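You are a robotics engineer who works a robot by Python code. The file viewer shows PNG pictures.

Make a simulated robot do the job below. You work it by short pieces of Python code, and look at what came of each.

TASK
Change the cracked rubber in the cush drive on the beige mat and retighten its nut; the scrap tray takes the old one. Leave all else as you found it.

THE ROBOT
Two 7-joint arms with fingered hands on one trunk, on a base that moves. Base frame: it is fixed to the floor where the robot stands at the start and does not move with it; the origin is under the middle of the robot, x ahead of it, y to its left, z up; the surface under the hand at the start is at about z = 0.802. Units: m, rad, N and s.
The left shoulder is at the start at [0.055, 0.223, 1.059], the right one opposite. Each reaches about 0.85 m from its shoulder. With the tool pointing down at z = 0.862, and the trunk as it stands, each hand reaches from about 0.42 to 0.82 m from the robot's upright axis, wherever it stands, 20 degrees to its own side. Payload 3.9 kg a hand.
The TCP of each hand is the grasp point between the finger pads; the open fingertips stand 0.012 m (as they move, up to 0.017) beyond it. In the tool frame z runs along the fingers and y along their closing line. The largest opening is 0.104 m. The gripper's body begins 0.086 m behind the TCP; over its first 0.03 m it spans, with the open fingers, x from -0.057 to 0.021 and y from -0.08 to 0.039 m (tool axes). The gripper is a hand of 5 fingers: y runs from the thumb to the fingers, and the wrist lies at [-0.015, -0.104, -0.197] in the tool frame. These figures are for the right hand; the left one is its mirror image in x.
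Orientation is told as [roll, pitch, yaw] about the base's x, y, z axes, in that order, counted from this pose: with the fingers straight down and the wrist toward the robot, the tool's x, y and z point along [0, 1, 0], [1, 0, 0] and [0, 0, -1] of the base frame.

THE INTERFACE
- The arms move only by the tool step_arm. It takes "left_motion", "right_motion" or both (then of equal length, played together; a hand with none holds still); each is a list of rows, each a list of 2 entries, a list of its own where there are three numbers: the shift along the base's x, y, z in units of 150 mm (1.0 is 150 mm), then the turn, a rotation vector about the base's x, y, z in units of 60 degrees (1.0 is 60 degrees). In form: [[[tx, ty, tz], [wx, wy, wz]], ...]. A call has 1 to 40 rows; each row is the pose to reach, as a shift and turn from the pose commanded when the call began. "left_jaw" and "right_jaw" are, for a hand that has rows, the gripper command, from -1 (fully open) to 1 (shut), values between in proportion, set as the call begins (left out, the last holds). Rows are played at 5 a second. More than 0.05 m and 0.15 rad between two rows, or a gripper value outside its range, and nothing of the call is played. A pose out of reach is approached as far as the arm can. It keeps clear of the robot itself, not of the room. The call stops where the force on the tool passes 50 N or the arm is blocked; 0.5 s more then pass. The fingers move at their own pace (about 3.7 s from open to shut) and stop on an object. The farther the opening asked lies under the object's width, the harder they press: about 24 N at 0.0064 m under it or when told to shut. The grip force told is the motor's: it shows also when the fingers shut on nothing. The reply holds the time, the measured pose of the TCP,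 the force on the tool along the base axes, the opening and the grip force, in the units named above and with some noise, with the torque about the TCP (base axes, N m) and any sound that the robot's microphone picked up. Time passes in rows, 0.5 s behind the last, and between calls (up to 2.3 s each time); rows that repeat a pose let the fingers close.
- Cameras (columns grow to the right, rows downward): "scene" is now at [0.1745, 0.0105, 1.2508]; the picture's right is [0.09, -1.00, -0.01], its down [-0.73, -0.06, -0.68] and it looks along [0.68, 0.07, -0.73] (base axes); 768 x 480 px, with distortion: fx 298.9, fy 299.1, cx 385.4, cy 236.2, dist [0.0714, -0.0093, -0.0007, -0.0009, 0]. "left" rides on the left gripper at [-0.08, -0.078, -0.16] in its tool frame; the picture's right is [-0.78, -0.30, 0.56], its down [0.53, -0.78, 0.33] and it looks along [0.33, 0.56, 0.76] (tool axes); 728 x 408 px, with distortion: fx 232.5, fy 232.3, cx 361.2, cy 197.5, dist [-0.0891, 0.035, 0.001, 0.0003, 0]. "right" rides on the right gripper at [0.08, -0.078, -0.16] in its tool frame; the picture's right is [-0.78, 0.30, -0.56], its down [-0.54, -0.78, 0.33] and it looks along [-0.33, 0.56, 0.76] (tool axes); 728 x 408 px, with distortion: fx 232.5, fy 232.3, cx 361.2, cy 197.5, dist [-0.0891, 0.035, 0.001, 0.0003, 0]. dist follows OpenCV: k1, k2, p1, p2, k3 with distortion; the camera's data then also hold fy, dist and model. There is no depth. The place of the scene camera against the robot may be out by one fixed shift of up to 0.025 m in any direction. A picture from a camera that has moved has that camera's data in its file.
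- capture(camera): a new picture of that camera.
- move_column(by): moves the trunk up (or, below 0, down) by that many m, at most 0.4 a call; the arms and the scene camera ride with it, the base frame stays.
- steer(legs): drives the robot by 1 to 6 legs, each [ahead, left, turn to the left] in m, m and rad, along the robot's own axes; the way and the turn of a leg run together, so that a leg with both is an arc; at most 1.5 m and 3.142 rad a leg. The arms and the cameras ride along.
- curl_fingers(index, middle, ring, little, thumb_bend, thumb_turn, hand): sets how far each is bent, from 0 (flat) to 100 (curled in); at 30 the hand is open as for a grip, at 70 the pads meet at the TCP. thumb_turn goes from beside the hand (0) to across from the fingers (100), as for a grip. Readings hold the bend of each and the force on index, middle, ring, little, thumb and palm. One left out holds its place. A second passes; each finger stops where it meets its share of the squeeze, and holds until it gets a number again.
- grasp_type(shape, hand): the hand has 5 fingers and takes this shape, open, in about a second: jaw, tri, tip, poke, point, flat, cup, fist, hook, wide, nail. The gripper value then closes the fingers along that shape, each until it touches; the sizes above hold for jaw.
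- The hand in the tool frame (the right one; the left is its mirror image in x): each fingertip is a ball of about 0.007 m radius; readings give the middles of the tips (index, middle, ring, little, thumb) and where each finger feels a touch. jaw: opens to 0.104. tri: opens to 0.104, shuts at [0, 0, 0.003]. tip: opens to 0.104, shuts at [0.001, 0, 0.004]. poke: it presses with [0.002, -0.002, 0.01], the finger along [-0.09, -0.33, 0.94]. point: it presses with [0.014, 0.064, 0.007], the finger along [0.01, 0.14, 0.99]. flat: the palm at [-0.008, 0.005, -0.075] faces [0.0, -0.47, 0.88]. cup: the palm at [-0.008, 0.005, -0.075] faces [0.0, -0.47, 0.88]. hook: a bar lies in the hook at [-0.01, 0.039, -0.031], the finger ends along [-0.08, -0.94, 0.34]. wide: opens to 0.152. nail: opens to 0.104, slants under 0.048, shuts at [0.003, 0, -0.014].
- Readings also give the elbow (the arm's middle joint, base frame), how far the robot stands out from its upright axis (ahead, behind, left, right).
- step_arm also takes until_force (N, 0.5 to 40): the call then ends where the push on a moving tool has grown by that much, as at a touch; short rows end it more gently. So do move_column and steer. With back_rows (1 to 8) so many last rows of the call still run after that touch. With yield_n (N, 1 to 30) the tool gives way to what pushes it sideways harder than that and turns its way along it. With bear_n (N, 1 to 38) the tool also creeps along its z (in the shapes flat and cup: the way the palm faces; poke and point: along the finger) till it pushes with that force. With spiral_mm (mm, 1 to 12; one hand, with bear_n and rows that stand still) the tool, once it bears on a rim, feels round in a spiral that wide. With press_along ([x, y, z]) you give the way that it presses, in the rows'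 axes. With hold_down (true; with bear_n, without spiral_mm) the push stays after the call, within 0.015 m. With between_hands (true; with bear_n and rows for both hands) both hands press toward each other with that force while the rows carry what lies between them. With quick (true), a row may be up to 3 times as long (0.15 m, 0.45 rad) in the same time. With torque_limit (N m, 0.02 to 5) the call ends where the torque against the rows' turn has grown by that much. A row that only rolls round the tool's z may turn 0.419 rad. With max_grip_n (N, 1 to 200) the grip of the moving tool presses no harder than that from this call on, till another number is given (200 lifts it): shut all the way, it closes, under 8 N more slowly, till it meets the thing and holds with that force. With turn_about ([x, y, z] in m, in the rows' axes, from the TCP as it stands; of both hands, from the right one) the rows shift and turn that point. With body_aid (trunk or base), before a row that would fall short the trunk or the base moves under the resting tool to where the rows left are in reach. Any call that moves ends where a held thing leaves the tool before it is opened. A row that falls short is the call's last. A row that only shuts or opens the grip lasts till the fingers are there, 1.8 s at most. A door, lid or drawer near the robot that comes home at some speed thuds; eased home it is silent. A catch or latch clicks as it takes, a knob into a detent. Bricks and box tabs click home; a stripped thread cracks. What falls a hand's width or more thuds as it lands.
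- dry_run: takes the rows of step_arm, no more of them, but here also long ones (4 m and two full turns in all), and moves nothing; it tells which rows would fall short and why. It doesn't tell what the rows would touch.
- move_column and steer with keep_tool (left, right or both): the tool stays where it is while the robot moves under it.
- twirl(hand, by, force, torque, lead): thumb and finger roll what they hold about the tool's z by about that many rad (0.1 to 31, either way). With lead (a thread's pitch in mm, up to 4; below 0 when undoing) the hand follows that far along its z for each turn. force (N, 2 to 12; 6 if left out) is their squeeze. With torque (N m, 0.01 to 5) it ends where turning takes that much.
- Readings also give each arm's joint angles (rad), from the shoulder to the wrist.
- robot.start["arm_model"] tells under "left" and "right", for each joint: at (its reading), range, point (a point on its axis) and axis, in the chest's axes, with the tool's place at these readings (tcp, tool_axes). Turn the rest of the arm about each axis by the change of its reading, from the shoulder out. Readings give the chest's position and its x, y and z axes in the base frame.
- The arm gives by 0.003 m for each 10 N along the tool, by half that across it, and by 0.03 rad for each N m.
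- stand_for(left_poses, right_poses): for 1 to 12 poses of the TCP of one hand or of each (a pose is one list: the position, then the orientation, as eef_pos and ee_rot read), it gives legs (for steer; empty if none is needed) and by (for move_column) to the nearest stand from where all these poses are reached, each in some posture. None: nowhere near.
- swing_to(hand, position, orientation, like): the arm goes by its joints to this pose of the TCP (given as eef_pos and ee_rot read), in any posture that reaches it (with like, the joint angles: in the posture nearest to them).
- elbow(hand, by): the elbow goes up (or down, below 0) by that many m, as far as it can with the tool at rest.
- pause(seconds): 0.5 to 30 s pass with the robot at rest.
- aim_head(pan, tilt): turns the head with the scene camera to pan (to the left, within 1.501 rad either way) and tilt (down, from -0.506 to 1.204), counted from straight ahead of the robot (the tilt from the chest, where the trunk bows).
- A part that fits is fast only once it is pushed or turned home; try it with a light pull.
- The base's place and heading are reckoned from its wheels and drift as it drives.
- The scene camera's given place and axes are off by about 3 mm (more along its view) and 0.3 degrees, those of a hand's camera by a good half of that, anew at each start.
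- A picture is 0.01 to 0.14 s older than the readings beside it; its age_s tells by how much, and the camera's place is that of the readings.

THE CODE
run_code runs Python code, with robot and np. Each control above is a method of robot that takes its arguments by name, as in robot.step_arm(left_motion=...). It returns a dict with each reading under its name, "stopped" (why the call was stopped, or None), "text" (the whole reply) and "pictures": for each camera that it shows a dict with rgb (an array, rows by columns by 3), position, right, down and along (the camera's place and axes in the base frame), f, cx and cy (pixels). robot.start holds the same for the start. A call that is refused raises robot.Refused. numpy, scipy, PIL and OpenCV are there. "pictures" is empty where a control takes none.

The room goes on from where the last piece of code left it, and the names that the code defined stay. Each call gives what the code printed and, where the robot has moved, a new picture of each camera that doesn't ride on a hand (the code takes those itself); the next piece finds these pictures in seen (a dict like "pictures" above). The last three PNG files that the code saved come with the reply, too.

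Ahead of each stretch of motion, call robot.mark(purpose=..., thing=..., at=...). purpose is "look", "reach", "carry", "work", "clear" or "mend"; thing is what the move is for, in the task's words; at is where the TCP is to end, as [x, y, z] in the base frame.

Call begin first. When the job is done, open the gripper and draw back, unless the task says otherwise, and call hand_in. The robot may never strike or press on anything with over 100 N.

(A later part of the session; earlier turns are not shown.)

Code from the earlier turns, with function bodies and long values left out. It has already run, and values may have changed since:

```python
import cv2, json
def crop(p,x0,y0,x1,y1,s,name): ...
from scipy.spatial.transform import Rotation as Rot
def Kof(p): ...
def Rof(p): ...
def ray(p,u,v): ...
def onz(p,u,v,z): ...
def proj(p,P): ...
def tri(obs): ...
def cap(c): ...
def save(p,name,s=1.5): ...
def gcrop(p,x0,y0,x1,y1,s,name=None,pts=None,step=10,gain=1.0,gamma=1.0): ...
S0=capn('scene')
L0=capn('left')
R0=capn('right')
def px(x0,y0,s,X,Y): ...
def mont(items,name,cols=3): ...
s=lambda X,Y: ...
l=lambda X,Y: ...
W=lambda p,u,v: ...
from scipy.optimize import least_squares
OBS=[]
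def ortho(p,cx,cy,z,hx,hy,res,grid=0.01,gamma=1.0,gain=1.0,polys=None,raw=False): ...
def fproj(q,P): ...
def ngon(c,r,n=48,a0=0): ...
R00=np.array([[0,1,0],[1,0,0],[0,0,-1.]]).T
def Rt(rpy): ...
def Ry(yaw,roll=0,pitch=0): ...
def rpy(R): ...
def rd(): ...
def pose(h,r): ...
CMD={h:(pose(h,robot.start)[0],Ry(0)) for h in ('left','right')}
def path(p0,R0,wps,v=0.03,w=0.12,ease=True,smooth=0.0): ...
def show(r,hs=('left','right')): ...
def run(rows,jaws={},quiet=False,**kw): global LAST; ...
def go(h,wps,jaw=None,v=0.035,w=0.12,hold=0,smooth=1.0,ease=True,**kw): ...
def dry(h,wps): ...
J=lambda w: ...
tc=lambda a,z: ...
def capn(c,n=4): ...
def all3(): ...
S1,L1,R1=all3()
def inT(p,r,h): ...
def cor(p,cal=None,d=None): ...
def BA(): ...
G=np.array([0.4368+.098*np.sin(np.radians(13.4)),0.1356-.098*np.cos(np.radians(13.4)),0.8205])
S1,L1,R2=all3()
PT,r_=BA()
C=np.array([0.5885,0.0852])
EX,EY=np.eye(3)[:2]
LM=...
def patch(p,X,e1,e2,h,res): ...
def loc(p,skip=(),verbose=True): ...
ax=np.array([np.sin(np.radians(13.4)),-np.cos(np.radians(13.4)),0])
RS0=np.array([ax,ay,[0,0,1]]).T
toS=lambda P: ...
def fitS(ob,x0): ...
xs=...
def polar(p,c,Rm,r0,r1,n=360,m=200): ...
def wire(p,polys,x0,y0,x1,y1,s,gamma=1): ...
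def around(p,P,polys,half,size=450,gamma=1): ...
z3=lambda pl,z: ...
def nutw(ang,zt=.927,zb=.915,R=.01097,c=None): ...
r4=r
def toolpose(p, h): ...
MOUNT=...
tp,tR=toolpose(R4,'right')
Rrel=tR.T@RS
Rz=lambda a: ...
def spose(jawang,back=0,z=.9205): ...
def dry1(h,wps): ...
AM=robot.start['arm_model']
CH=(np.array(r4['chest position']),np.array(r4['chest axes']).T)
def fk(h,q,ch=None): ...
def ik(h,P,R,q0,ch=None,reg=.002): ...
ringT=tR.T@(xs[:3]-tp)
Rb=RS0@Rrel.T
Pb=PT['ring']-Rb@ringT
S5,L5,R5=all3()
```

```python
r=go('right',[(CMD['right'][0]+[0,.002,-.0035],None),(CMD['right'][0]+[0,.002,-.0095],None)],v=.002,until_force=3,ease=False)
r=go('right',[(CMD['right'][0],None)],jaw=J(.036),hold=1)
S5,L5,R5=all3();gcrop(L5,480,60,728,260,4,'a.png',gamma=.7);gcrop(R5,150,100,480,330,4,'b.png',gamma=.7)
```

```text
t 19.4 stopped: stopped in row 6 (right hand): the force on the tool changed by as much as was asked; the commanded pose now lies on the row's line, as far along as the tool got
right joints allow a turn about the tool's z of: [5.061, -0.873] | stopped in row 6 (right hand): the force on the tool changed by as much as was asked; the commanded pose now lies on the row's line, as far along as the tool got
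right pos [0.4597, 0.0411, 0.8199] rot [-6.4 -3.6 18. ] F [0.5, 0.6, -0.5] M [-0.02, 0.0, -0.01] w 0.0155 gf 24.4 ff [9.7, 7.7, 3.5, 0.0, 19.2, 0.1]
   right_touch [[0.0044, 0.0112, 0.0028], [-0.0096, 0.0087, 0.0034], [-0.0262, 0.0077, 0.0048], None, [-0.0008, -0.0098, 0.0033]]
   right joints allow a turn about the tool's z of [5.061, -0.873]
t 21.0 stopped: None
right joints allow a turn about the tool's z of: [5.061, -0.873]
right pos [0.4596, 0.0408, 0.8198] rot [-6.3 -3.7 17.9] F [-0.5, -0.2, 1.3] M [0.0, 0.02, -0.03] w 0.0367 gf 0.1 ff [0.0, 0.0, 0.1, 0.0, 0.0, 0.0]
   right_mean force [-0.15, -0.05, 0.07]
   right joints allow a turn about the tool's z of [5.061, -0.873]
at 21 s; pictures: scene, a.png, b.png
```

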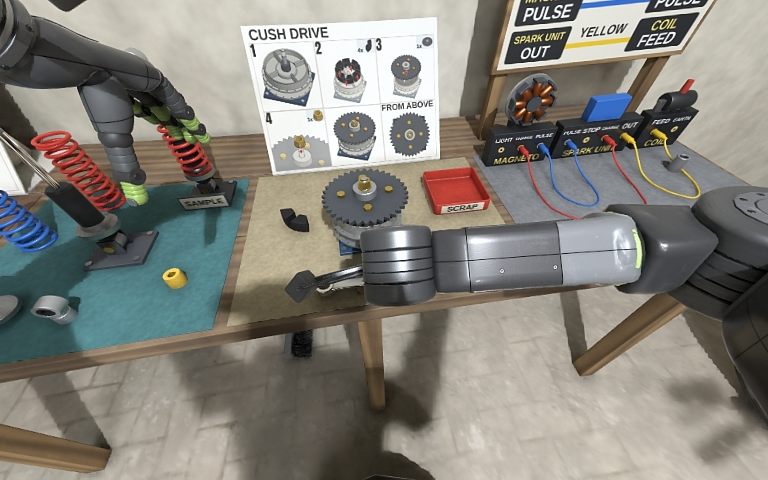

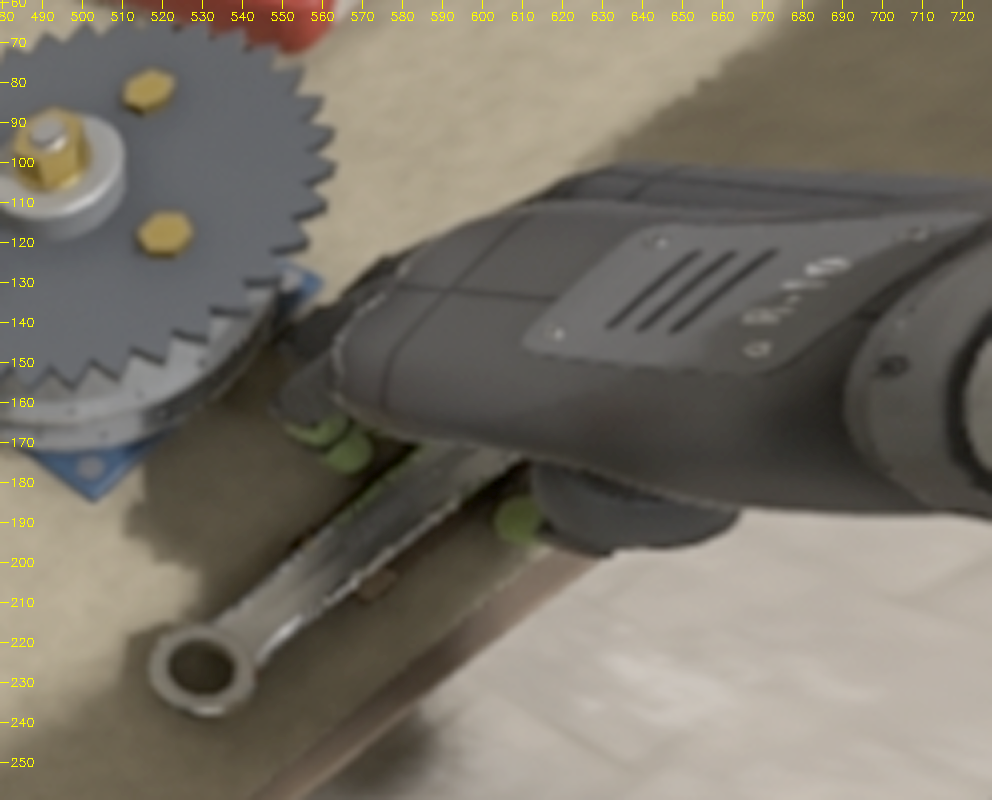

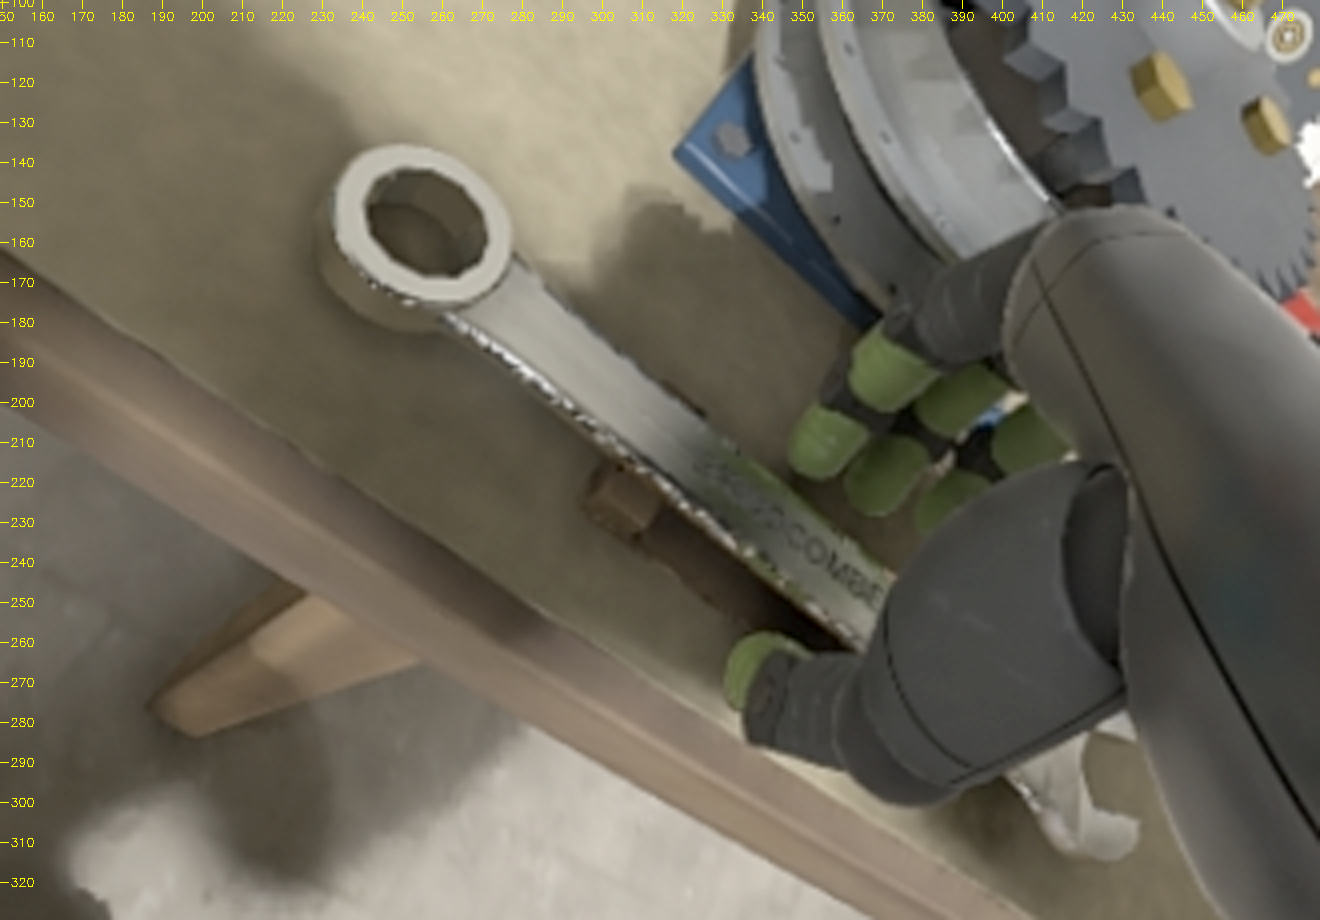

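```python
def fakecam(h,P,R):
    q=dict(R0 if h=='right' else L0);t,Rm=MOUNT[h];q['position']=np.array(P)+R@t;q['right'],q['down'],q['along']=(R@Rm).T;return q
PK=(np.array([.55,-.21,.99]),Ry(20))
print(fproj(fakecam('right',*PK),[[*C,.92],G]),ik('right',*PK,r['right_joint angles']))
loc(L5);loc(R5)
Xr,e=tri([(cor(R5),*px(150,100,4,427,222)),(cor(L5),*px(480,60,4,202,665))]);print(Xr,e)
Rax=lambda a,d:Rot.from_euler(a,d,degrees=True).as_matrix()
RL=Rz(13.2)@Rax('x',6.5)@Rax('y',-2)@Rz(-4.5)@R00
GL=Xr+.108*ax;GL[2]=.8195
robot.mark(purpose='clear',thing='spanner',at=list(map(float,PK[0])))
p=CMD['right'][0]
r=go('right',[(p+[-.002,0,.015],None),(p+[-.012,-.003,.04],None),(p+[-.014,-.004,.10],None),(p+[0,-.07,.14],Ry(19))],v=[.012,.02,.03,.035],ease=False)
robot.mark(purpose='reach',thing='spanner',at=list(map(float,GL)))
r=run({'right':path(*CMD['right'],[PK],.035),'left':path(*CMD['left'],[(GL+[-.011,-.003,.085],RL)],.03)},{'left':J(.036)})
S6,L6,R6=all3();save(L6,'a.png',2);save(R6,'b.png',2)
```

```text
[[166.4425  20.1657]
 [ 71.4028 149.3537]] (array([ 1.757 ,  0.9113, -1.2031,  1.8049, -1.7925,  1.3909, -2.6057]), np.float64(4.30153022482021e-05))
left [ 0.      0.0002  0.0005 -0.0006 -0.0003  0.0003] {'bl': 0.0, 'br': 0.1, 'bn': 0.1, 'bf': 0.1, 'basebolt_l': 0.1, 'mat_nl': 0.1, 'card1': 0.1, 'card2': 0.0, 'card5': 0.1}
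right [-0.0004  0.0009  0.0006 -0.0014  0.0007 -0.0004] {'bn': 0.3, 'basebolt_l': 0.3, 'card3': 0.1}
[0.4386 0.1372 0.8221] [0.0005, 0.0005]
t 22.9 stopped: None
right joints allow a turn about the tool's z of: [5.585, -0.698]
right pos [0.4586, -0.0275, 0.9588] rot [-0.3 -0.6 18.7] F [-0.1, -0.2, 0.2] M [-0.01, -0.01, -0.01] w 0.0367 gf 0.0 ff [0.0, 0.0, 0.1, 0.0, 0.1, 0.0]
   right joints allow a turn about the tool's z of [5.585, -0.698]
t 26.4 stopped: None
left joints allow a turn about the tool's z of: [4.189, -1.745] | right joints allow a turn about the tool's z of: [2.793, -0.175]
right pos [0.5499, -0.212, 0.9891] rot [-0.2 -0.3 19.7] F [0.3, -1.0, -0.1] M [0.0, -0.03, 0.0] w 0.0367 gf 0.0 ff [0.0, 0.1, 0.0, 0.0, 0.0, 0.0]
   right joints allow a turn about the tool's z of [2.793, -0.175]
left pos [0.4543, 0.0286, 0.9074] rot [ 6.6 -1.4  8.3] F [0.5, 0.6, 0.6] M [-0.01, -0.02, 0.0] w 0.0364 gf 0.1 ff [0.0, 0.1, 0.0, 0.1, 0.1, 0.0]
   left joints allow a turn about the tool's z of [4.189, -1.745]
at 26 s; pictures: scene, a.png, b.png
```

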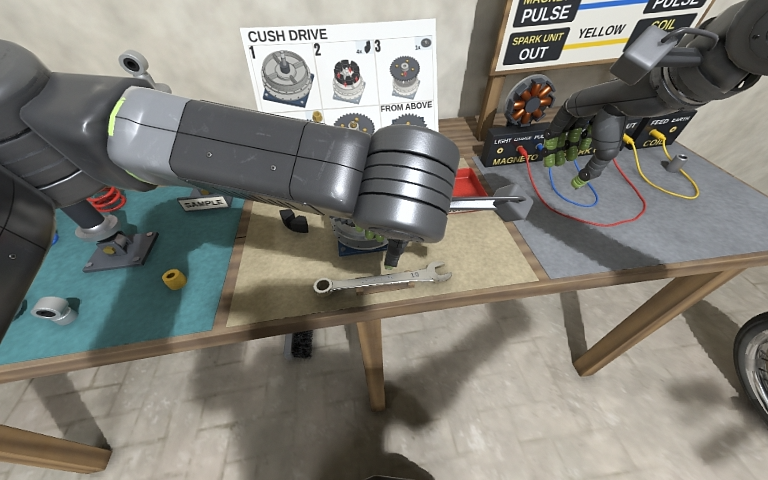

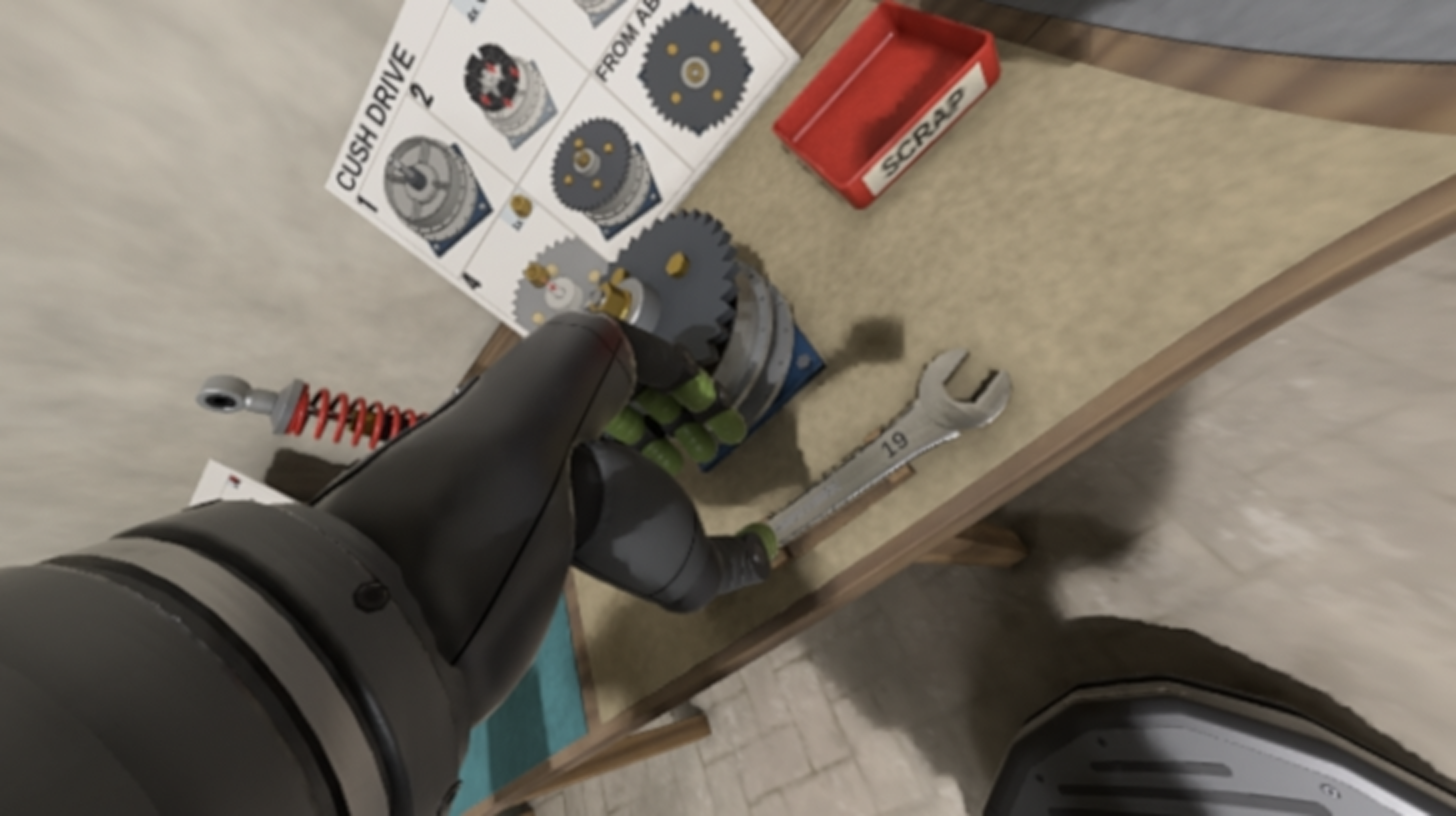

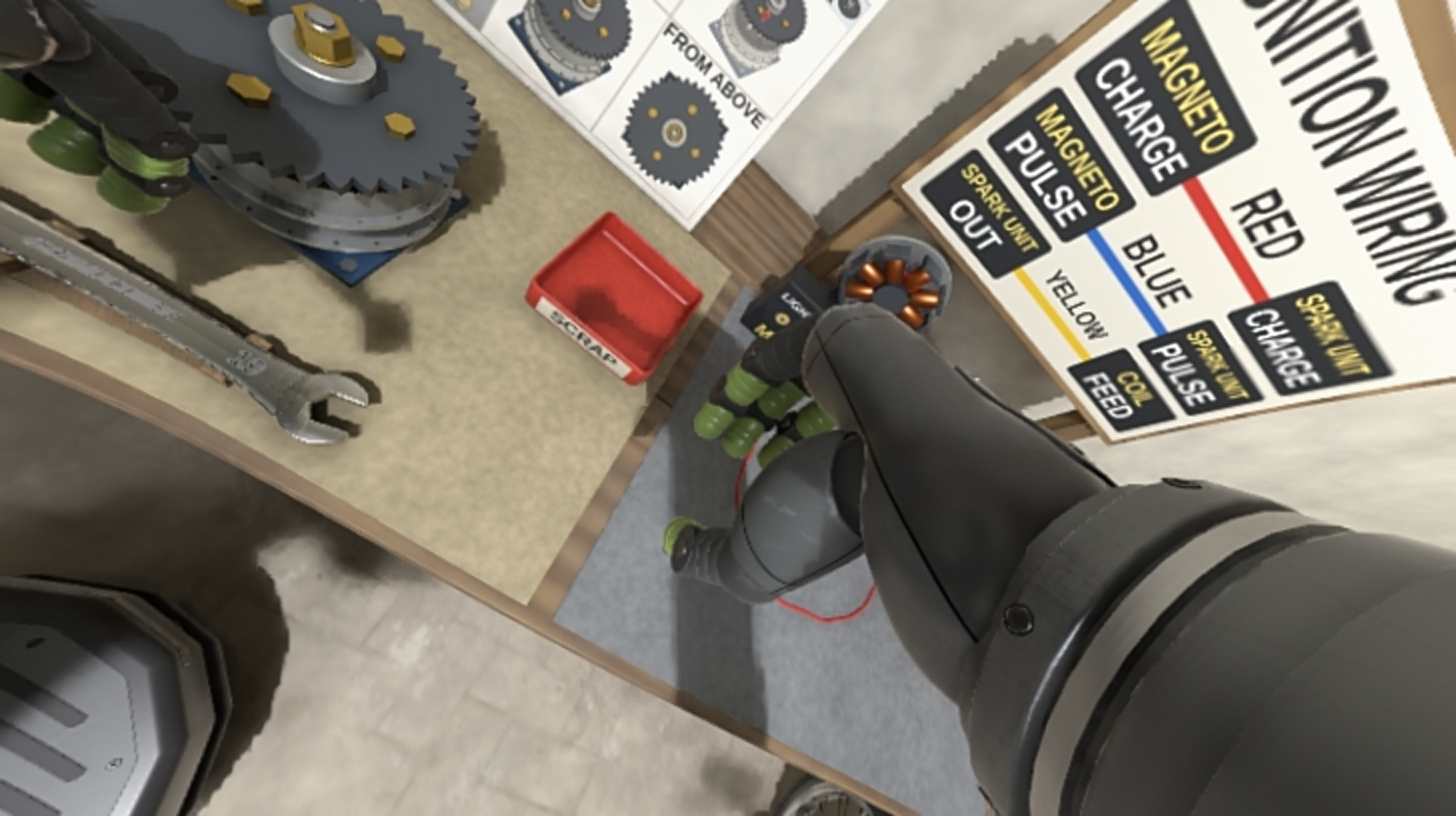

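```python
r6=r
for p in (S6,L6,R6): loc(p)
print(toolpose(L6,'left')[0],CMD['left'][0],GL)
mont([ortho(p,0.465,0.035,0.821,0.04,0.125,0.0002,gamma=.7,polys=[[Xr,Xr+.2*ax],ngon(GL,.002)]) for p in (S6,L6,R6)],'a.png',1)
gcrop(L6,280,0,520,200,5,'b.png',pts=proj(cor(L6),list(PT.values())),gamma=.7)
```

```text
scene [-0.     -0.     -0.     -0.0001 -0.     -0.0002] {'basebolt_l': 0.1, 'mat_nl': 0.0, 'mat_nr': 0.1, 'card3': 0.0, 'card4': 0.0, 'card5': 0.0}
left [-0.0003  0.0002  0.0006  0.0018  0.0033  0.0008] {'br': 0.8, 'mat_nl': 0.2, 'card1': 0.3, 'card2': 0.7, 'card5': 0.4}
right [-0.0006 -0.0002  0.0007  0.0016  0.0005 -0.0017] {'br': 0.3, 'bn': 0.2, 'bf': 0.1, 'mat_nr': 0.6, 'card0': 0.3}
[0.454  0.0283 0.907 ] [0.4527 0.0291 0.9045] [0.4637 0.0321 0.8195]
at 26 s; pictures: a.png, b.png
```

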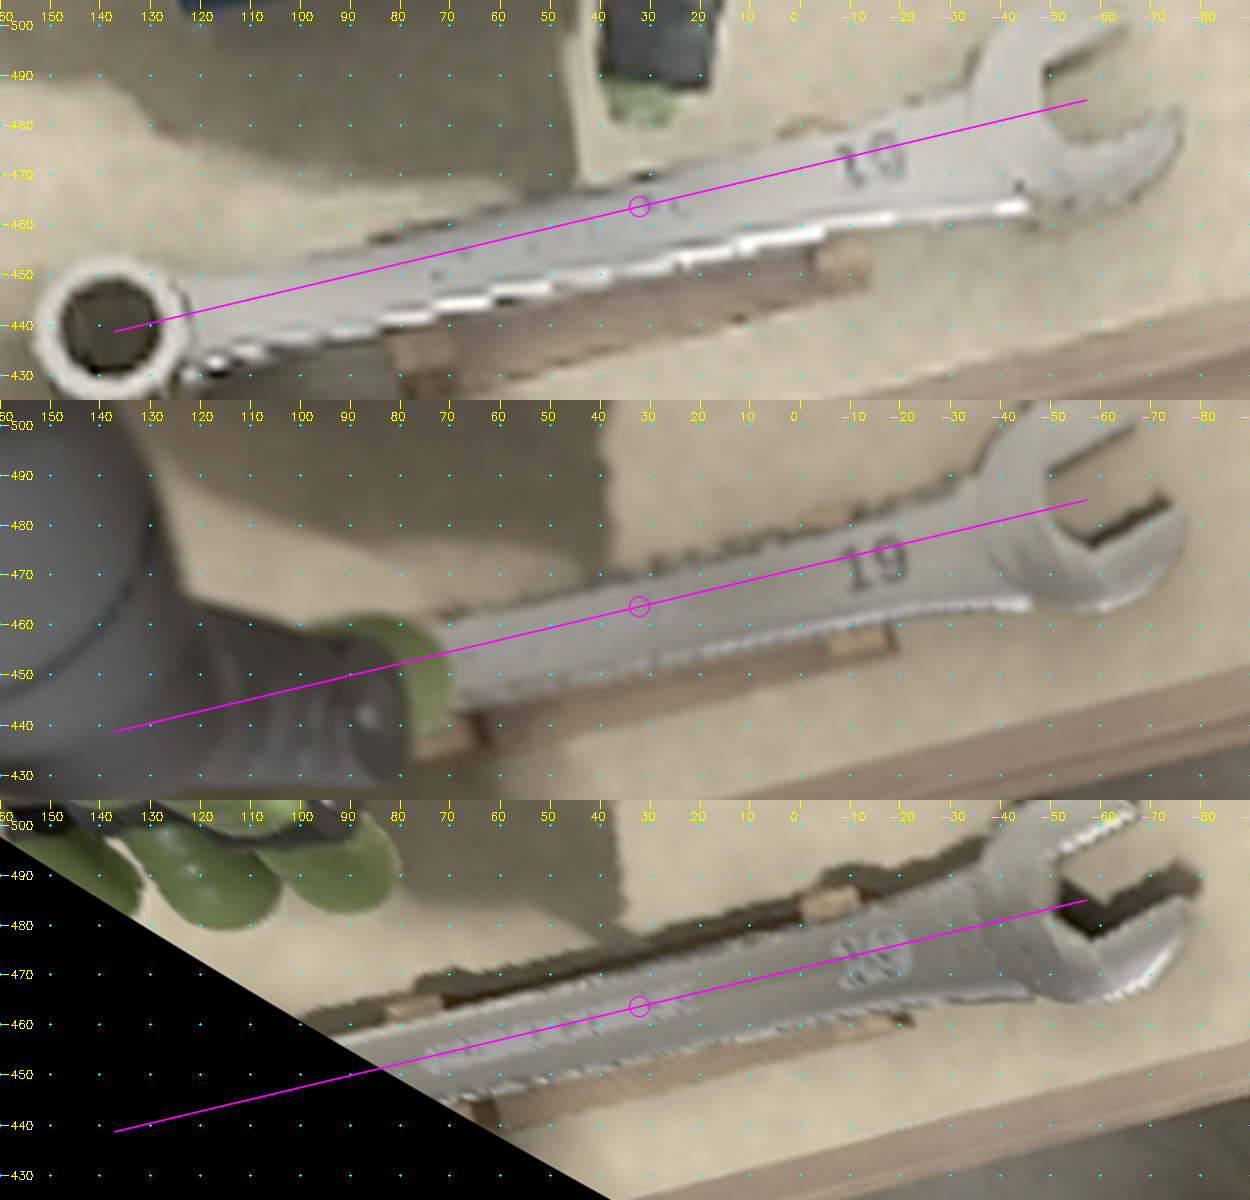

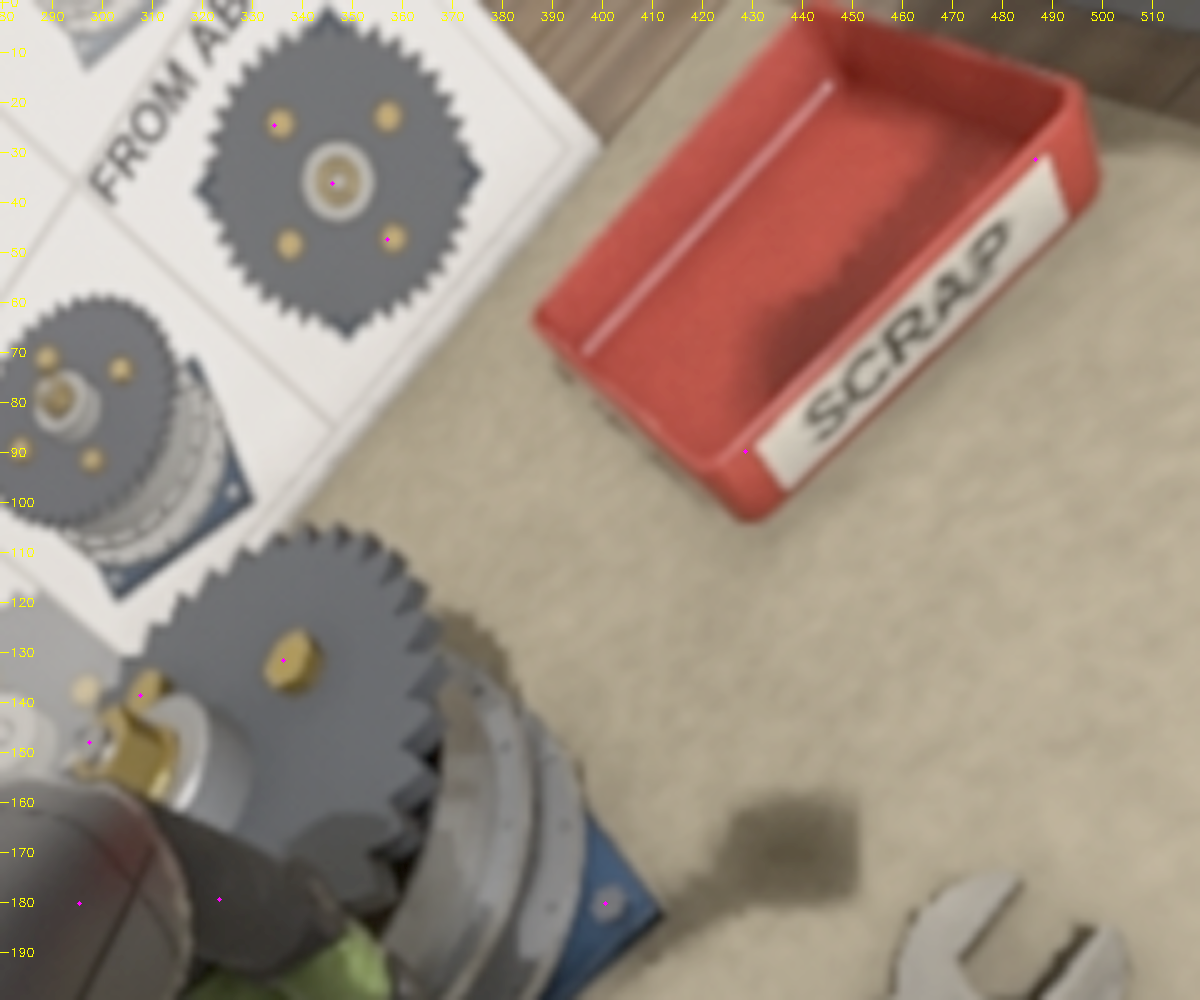

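```python
a=lambda X,Y:px(280,0,5,X,Y)
for k,uv in {'br':a(287,657),'fa_c':a(338,181),'fa_t':a(281,123),'fa_b':a(393,238),'basebolt_r':a(608,903),'lab_tl':a(753,446),'lab_tr':a(1049,152)}.items(): OBS.append((k,L6,uv))
def match(p,q,X,e1,e2,h,thr=.8):
    res=h/30;m=int(round(max(.005,h*.3)/res));B=patch(p,X,e1,e2,h+m*res,res);A=patch(q,X,e1,e2,h,res)
    if A is None or B is None: return None
    c=cv2.matchTemplate(B,A,cv2.TM_CCOEFF_NORMED);_,s,_,(j,i)=cv2.minMaxLoc(c)
    if s>thr and 0<i<2*m and 0<j<2*m:
        dj=.5*(c[i,j-1]-c[i,j+1])/(c[i,j-1]-2*c[i,j]+c[i,j+1]);di=.5*(c[i-1,j]-c[i+1,j])/(c[i-1,j]-2*c[i,j]+c[i+1,j])
        return s,fproj(cor(p),X+e1*(j+dj-m)*res+e2*(i+di-m)*res)[0]
for k,X,e1,e2,h in LM:
    if k.startswith('card'):
        ms=[(p,match(p,S0,X,e1,e2,h,.82)) for p in (L0,R0,R1,R2,L6,R6)];ms=[(p,m) for p,m in ms if m]
        print(k,X,[(p['cam'],round(m[0],2)) for p,m in ms])
        if ms: OBS.append((k,S0,tuple(fproj(cor(S0),X)[0])));OBS+=[(k,p,tuple(m[1])) for p,m in ms]
gcrop(R6,90,0,400,200,4,'a.png',pts=proj(cor(R6),list(PT.values())));gcrop(R6,245,280,290,320,10,'b.png',pts=proj(cor(R6),list(PT.values())))
```

```text
card0 [0.8673 0.0145 0.8609] [('right', 0.96), ('right', 0.87), ('right', 0.87)]
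card1 [0.8428 0.1424 0.8679] [('left', 0.95), ('right', 0.97), ('right', 0.96), ('left', 0.95)]
card2 [0.8087 0.2678 0.8576] [('left', 0.98), ('left', 0.98)]
card3 [0.9302 0.0305 0.9736] [('right', 0.99)]
card4 [0.9008 0.1572 0.9719] []
card5 [0.8763 0.285  0.9789] [('left', 0.95), ('left', 0.94)]
at 26 s; pictures: a.png, b.png
```

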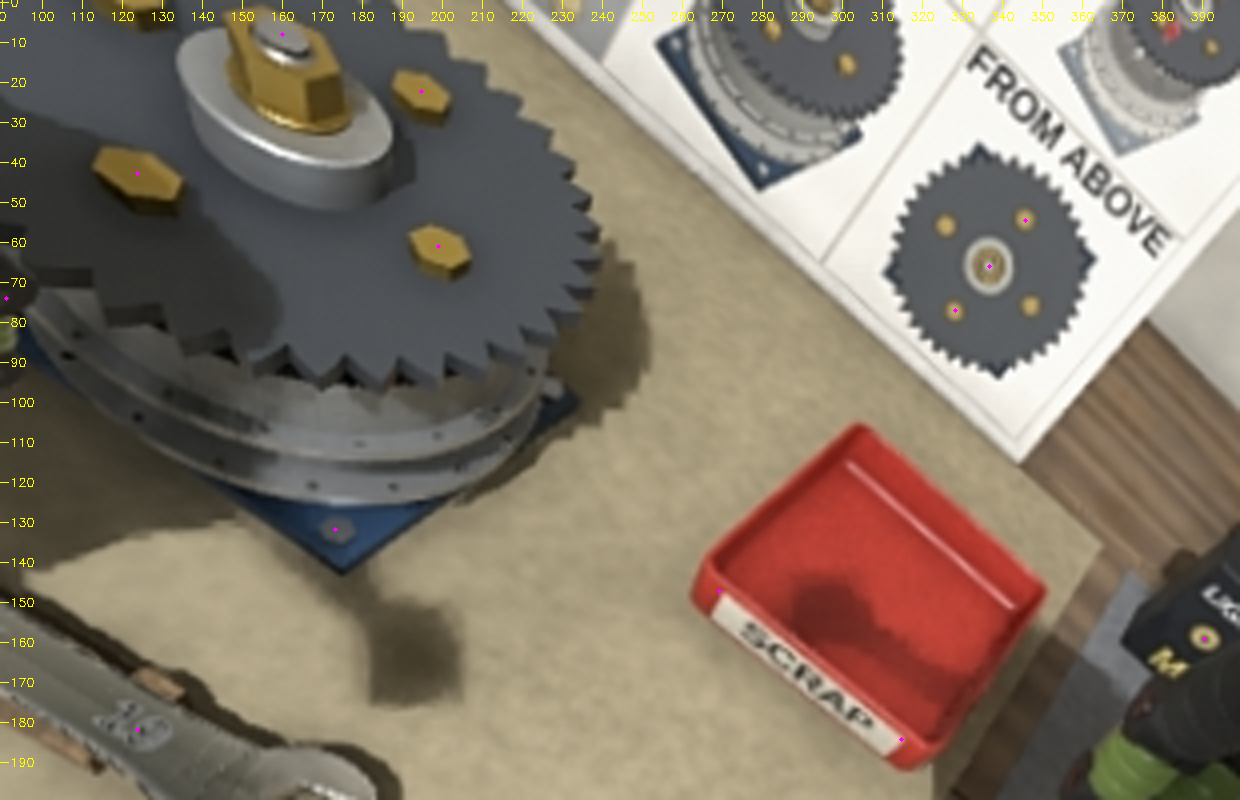

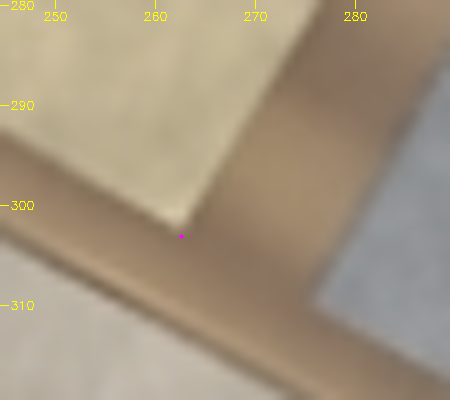

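```python
a=lambda X,Y:px(90,0,4,X,Y)
for k,uv in {'br':a(439,246),'bn':a(140,174),'bf':a(421,91),'stud':a(283,36),'fa_c':a(989,266),'basebolt_r':a(338,530),'lab_tl':a(724,593),'lab_tr':a(903,739),'magneto':a(1205,638),'mat_nr':(262.9,302.6)}.items(): OBS.append((k,R6,uv))
ring0=PT['ring'].copy()
PT,r_=BA()
for k,v in PT.items(): print(k,v)
cp=np.array([v for k,v in PT.items() if k.startswith(('card','fa_'))]);cn=np.linalg.svd(cp-cp.mean(0))[2][2];cv_=np.cross(cn,[0,0,1]);cv_/=np.linalg.norm(cv_);cu=np.cross(cv_,cn)
LM=[(k,PT[k],EX,EY,.012) for k in ('bl','br','bn','bf')]+[(k,PT[k],EX,EY,.008) for k in ('basebolt_l','basebolt_r')]+[(k,PT[k],EX,EY,.018) for k in ('mat_nl','mat_nr')]+[(k,PT[k],cv_,cu,.04) for k in ('card0','card1','card2','card3','card5')]
REFS=[S0,L0,R0,R1,R2,L6,R6]
loc(S6)
print(toolpose(L6,'left')[0])
GL=np.array([.4622,.0322,.8195]);RL=Rz(12.6)@Rax('x',6.5)@Rax('y',-2)@Rz(-4.5)@R00
r=go('left',[(GL+[-.011,-.003,.06],RL),(GL+[-.008,-.002,.032],None),(GL+[0,0,.014],None),(GL+[0,0,.001],None)],v=0.012,until_force=5,hold=1)
S7,L7,R7=all3();loc(L7);loc(R7);tp,tR=toolpose(L7,'left');tips=tp+np.array(r['left_fingertips'])@tR.T;print(tp,tips)
gcrop(L7,250,100,580,330,4,'a.png',gamma=.7,pts=proj(cor(L7),tips));gcrop(R7,0,60,220,240,5,'b.png',gamma=.7,pts=proj(cor(R7),tips))
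mont([ortho(p,0.475,0.0,0.821,0.04,0.09,0.00015,gamma=.7,polys=[ngon(t,.007) for t in tips]) for p in (L7,R7)],'c.png',1)
```

```text
rms px 0.15321896806577692 {'scene': array([ 0.0075,  0.0111,  0.0025, -0.0014, -0.0009, -0.0026]), 'left': array([-0.0006, -0.001 ,  0.0019, -0.003 ,  0.0014, -0.0005]), 'right': array([ 0.0016,  0.0013, -0.0019, -0.0007,  0.0004, -0.001 ])}
[[ 0.      0.      0.     -0.0001 -0.0001 -0.0002]
 [-0.0001 -0.0001 -0.0002 -0.0011  0.001   0.0002]
 [ 0.0001  0.0002 -0.0003  0.0001  0.0001 -0.0004]
 [-0.0003  0.0001  0.0002 -0.0007 -0.0009  0.0002]
 [ 0.0005 -0.0002 -0.      0.0003  0.0014  0.0004]
 [ 0.      0.      0.0003  0.0003 -0.0007 -0.0004]
 [-0.0002  0.     -0.      0.0002 -0.0005 -0.0004]]
[('lab_tl', 'right', array([ 0.5, -0.9]))]
basebolt_l [0.5267 0.1212 0.813 ]
basebolt_r [0.5514 0.0225 0.8141]
bf [0.6299 0.0954 0.9025]
bl [0.5776 0.1262 0.9024]
bn [0.5468 0.0739 0.9025]
br [0.5989 0.0432 0.9027]
card0 [0.8667 0.0138 0.8612]
card1 [0.8397 0.1411 0.8694]
card2 [0.8028 0.2646 0.8611]
card3 [0.9295 0.0298 0.9738]
card5 [0.8704 0.2819 0.9811]
card_bl [0.7552 0.3414 0.7999]
fa_b [0.8534 0.0104 0.8365]
fa_c [0.8671 0.0138 0.8608]
fa_t [0.881  0.0174 0.8855]
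lab_tl [ 0.6425 -0.0622  0.8277]
lab_tr [ 0.6628 -0.1505  0.8282]
magneto [ 0.8307 -0.2042  0.8493]
mat_nl [0.3646 0.2741 0.8012]
mat_nr [ 0.4939 -0.2295  0.801 ]
n19 [ 0.4732 -0.0161  0.8207]
ring [0.4365 0.1352 0.8231]
stud [0.5885 0.0845 0.9287]
scene [-0.     -0.     -0.     -0.0001  0.     -0.0002] {'basebolt_l': 0.1, 'mat_nl': 0.0, 'mat_nr': 0.1, 'card3': 0.0, 'card5': 0.0}
[0.4539 0.0286 0.9074]
t 30.9 stopped: None
left joints allow a turn about the tool's z of: [4.363, -1.396]
left pos [0.4614, 0.0326, 0.824] rot [ 6.8 -1.4  7.8] F [-0.2, 0.0, -0.7] M [-0.01, 0.02, -0.01] w 0.0364 gf 0.1 ff [0.1, 0.0, 0.0, 0.0, 0.1, 0.1]
   left joints allow a turn about the tool's z of [4.363, -1.396]
left [ 0.0002 -0.0001  0.0001 -0.0004  0.0009 -0.0001] {'br': 0.1, 'card5': 0.1}
right [ 0.0012 -0.0002 -0.0001 -0.      0.0013  0.0005] {'br': 0.1, 'bn': 0.1, 'bf': 0.1, 'mat_nr': 0.2, 'card0': 0.1}
[0.4611 0.0332 0.8245] [[0.4867 0.0314 0.8205]
 [0.4848 0.0484 0.8224]
 [0.4832 0.0635 0.8278]
 [0.4831 0.078  0.8422]
 [0.4352 0.0296 0.8209]]
at 31 s; pictures: scene, a.png, b.png, c.png
```

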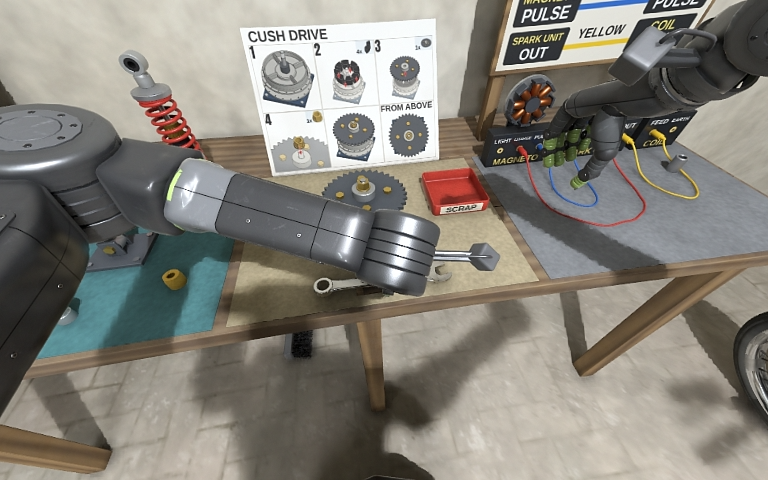

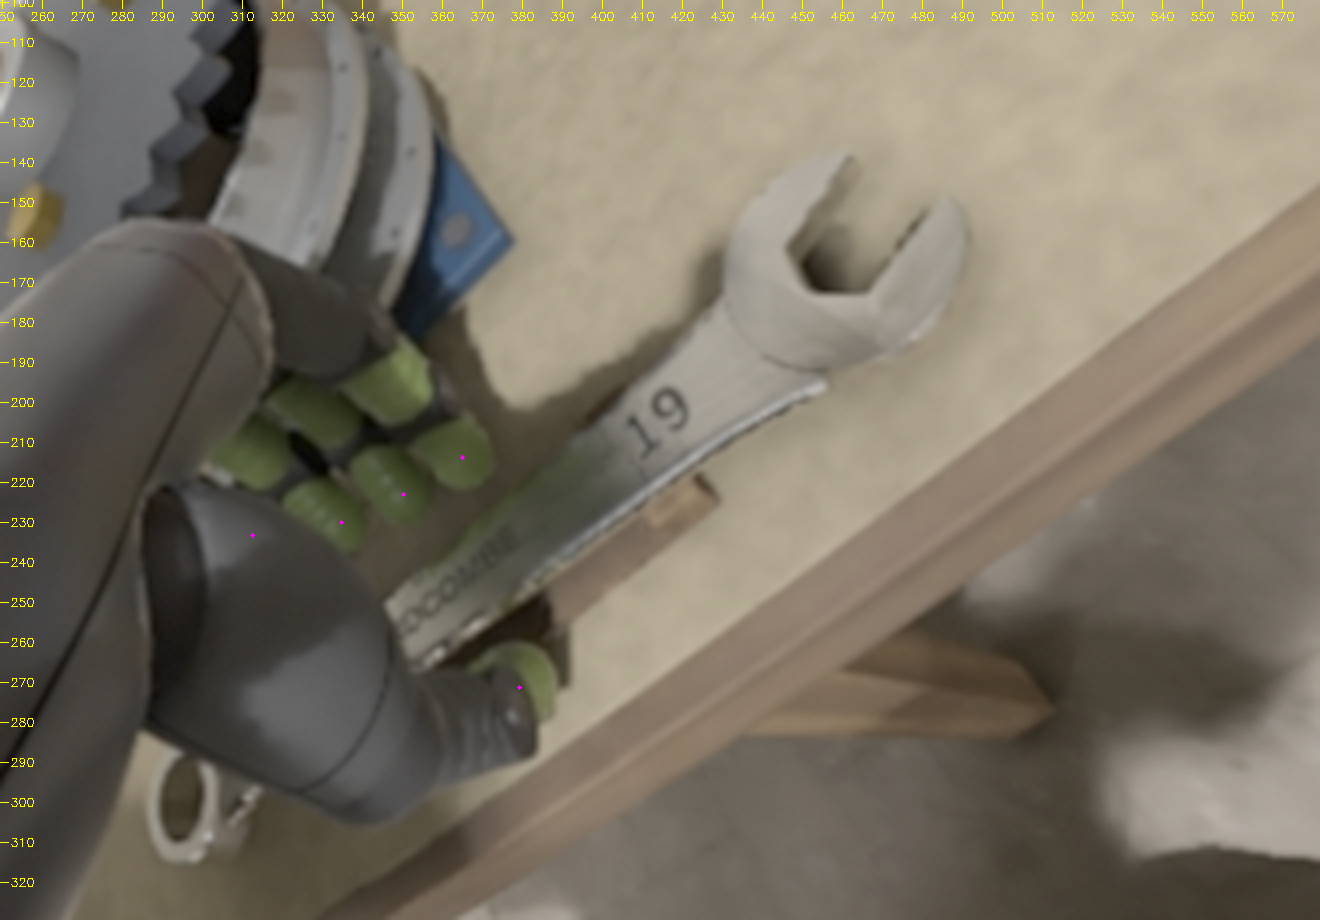

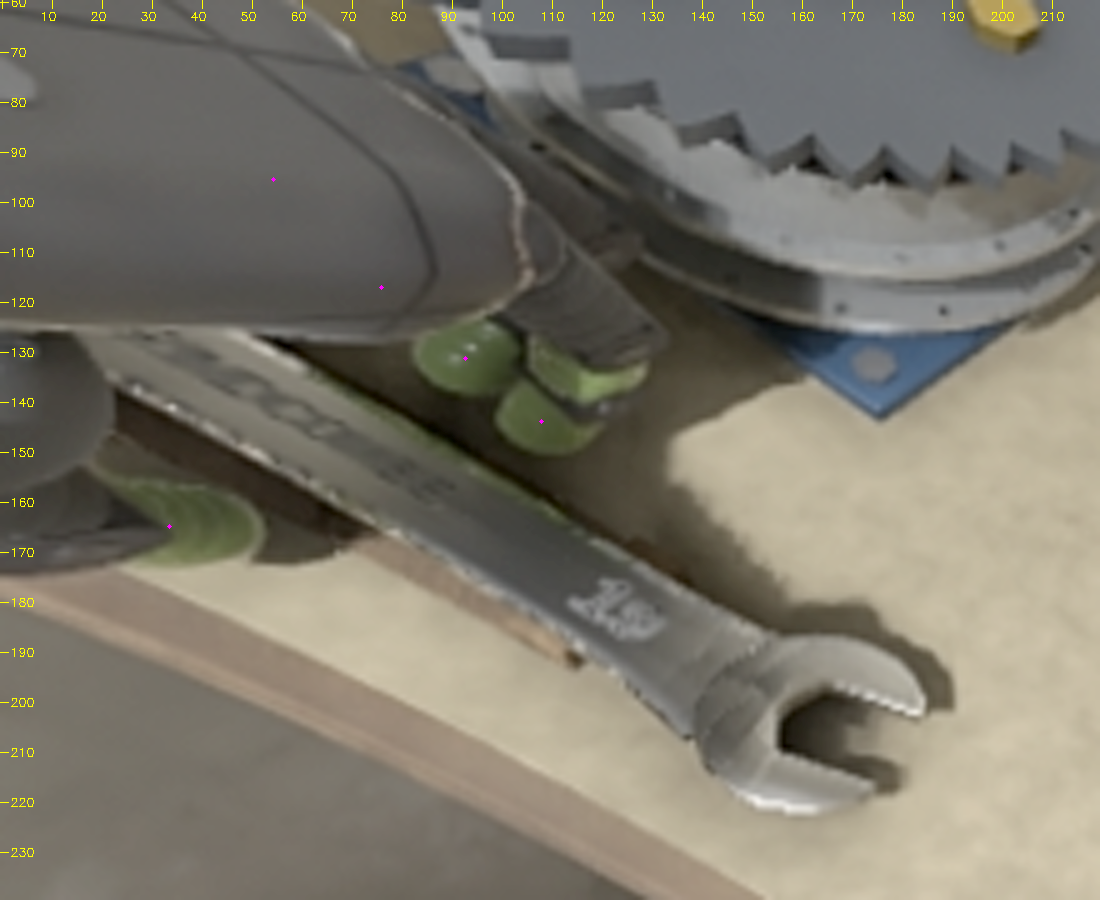

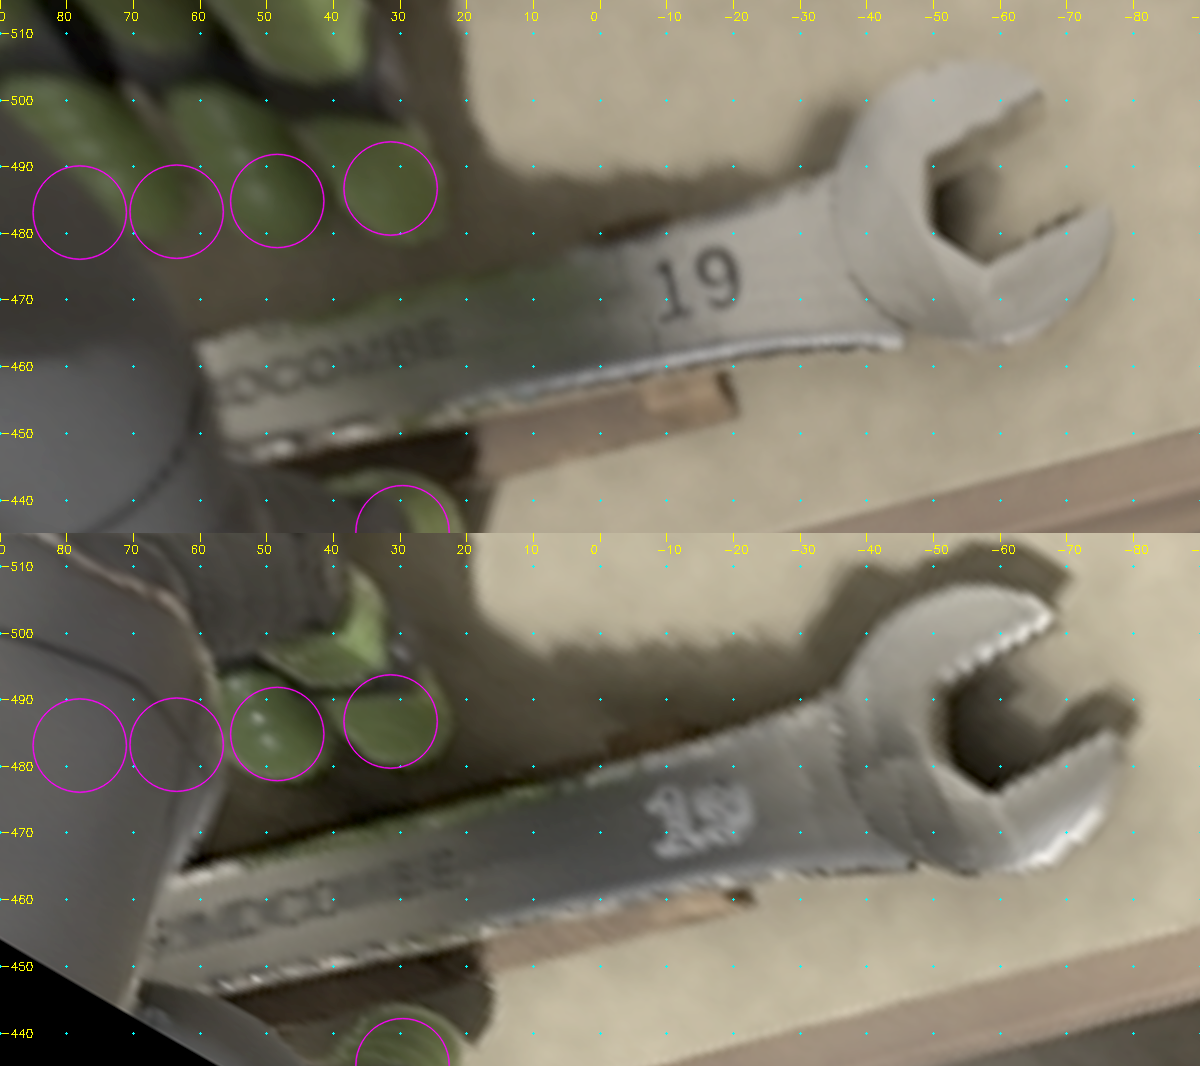

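```python
RL=Rz(12.6)@Rax('x',-6.5)@Rax('y',-2)@Rz(-4.5)@R00
r=go('left',[(CMD['left'][0]+[.0005,-.0005,-.0042],RL)],w=.08,jaw=J(.032))
tp,tR=pose('left',r);print(tp+np.array(r['left_fingertips'])@tR.T)
r=go('left',[(CMD['left'][0]+[0,0,np.clip(.820-tp[2],-.002,.002)],None)],jaw=1,hold=3)
print(r['left_fingertips'],r['left_bend'])
GS=(CMD['left'][0].copy(),CMD['left'][1].copy());rGS=r
S8,L8,R8=all3()
gcrop(L8,250,100,580,330,4,'a.png',gamma=.7);gcrop(R8,0,60,220,240,5,'b.png',gamma=.7)
```

```text
t 32.0 stopped: None
left joints allow a turn about the tool's z of: [1.222, -1.396]
left pos [0.4616, 0.0335, 0.8207] rot [-6.4 -2.7  8.4] F [0.2, 0.4, 0.4] M [0.01, 0.02, -0.02] w 0.0322 gf 0.0 ff [0.1, 0.0, 0.1, 0.0, 0.0, 0.0]
   left joints allow a turn about the tool's z of [1.222, -1.396]
[[0.4857 0.0302 0.8187]
 [0.4833 0.0479 0.8162]
 [0.4818 0.0634 0.819 ]
 [0.4803 0.0813 0.8295]
 [0.4382 0.03   0.817 ]]
t 34.2 stopped: None
left joints allow a turn about the tool's z of: [1.222, -1.396]
left pos [0.4626, 0.0316, 0.8171] rot [-6.4 -2.5  8.3] F [-0.5, -0.1, 0.7] M [-0.01, -0.01, -0.03] w 0.0041 gf 10.8 ff [0.0, 0.0, 0.1, 0.2, 0.0, 0.0]
   left_mean force [0.1, -0.11, 0.08]
   left joints allow a turn about the tool's z of [1.222, -1.396]
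[[-0.006, 0.0075, 0.0028], [0.0104, 0.0047, 0.0027], [0.0272, 0.006, 0.0004], [0.0425, 0.0101, -0.0132], [-0.0015, 0.0001, -0.0004]] [70.0, 71.0, 71.0, 70.0, 72.0, 100.0]
at 34 s; pictures: scene, a.png, b.png
```

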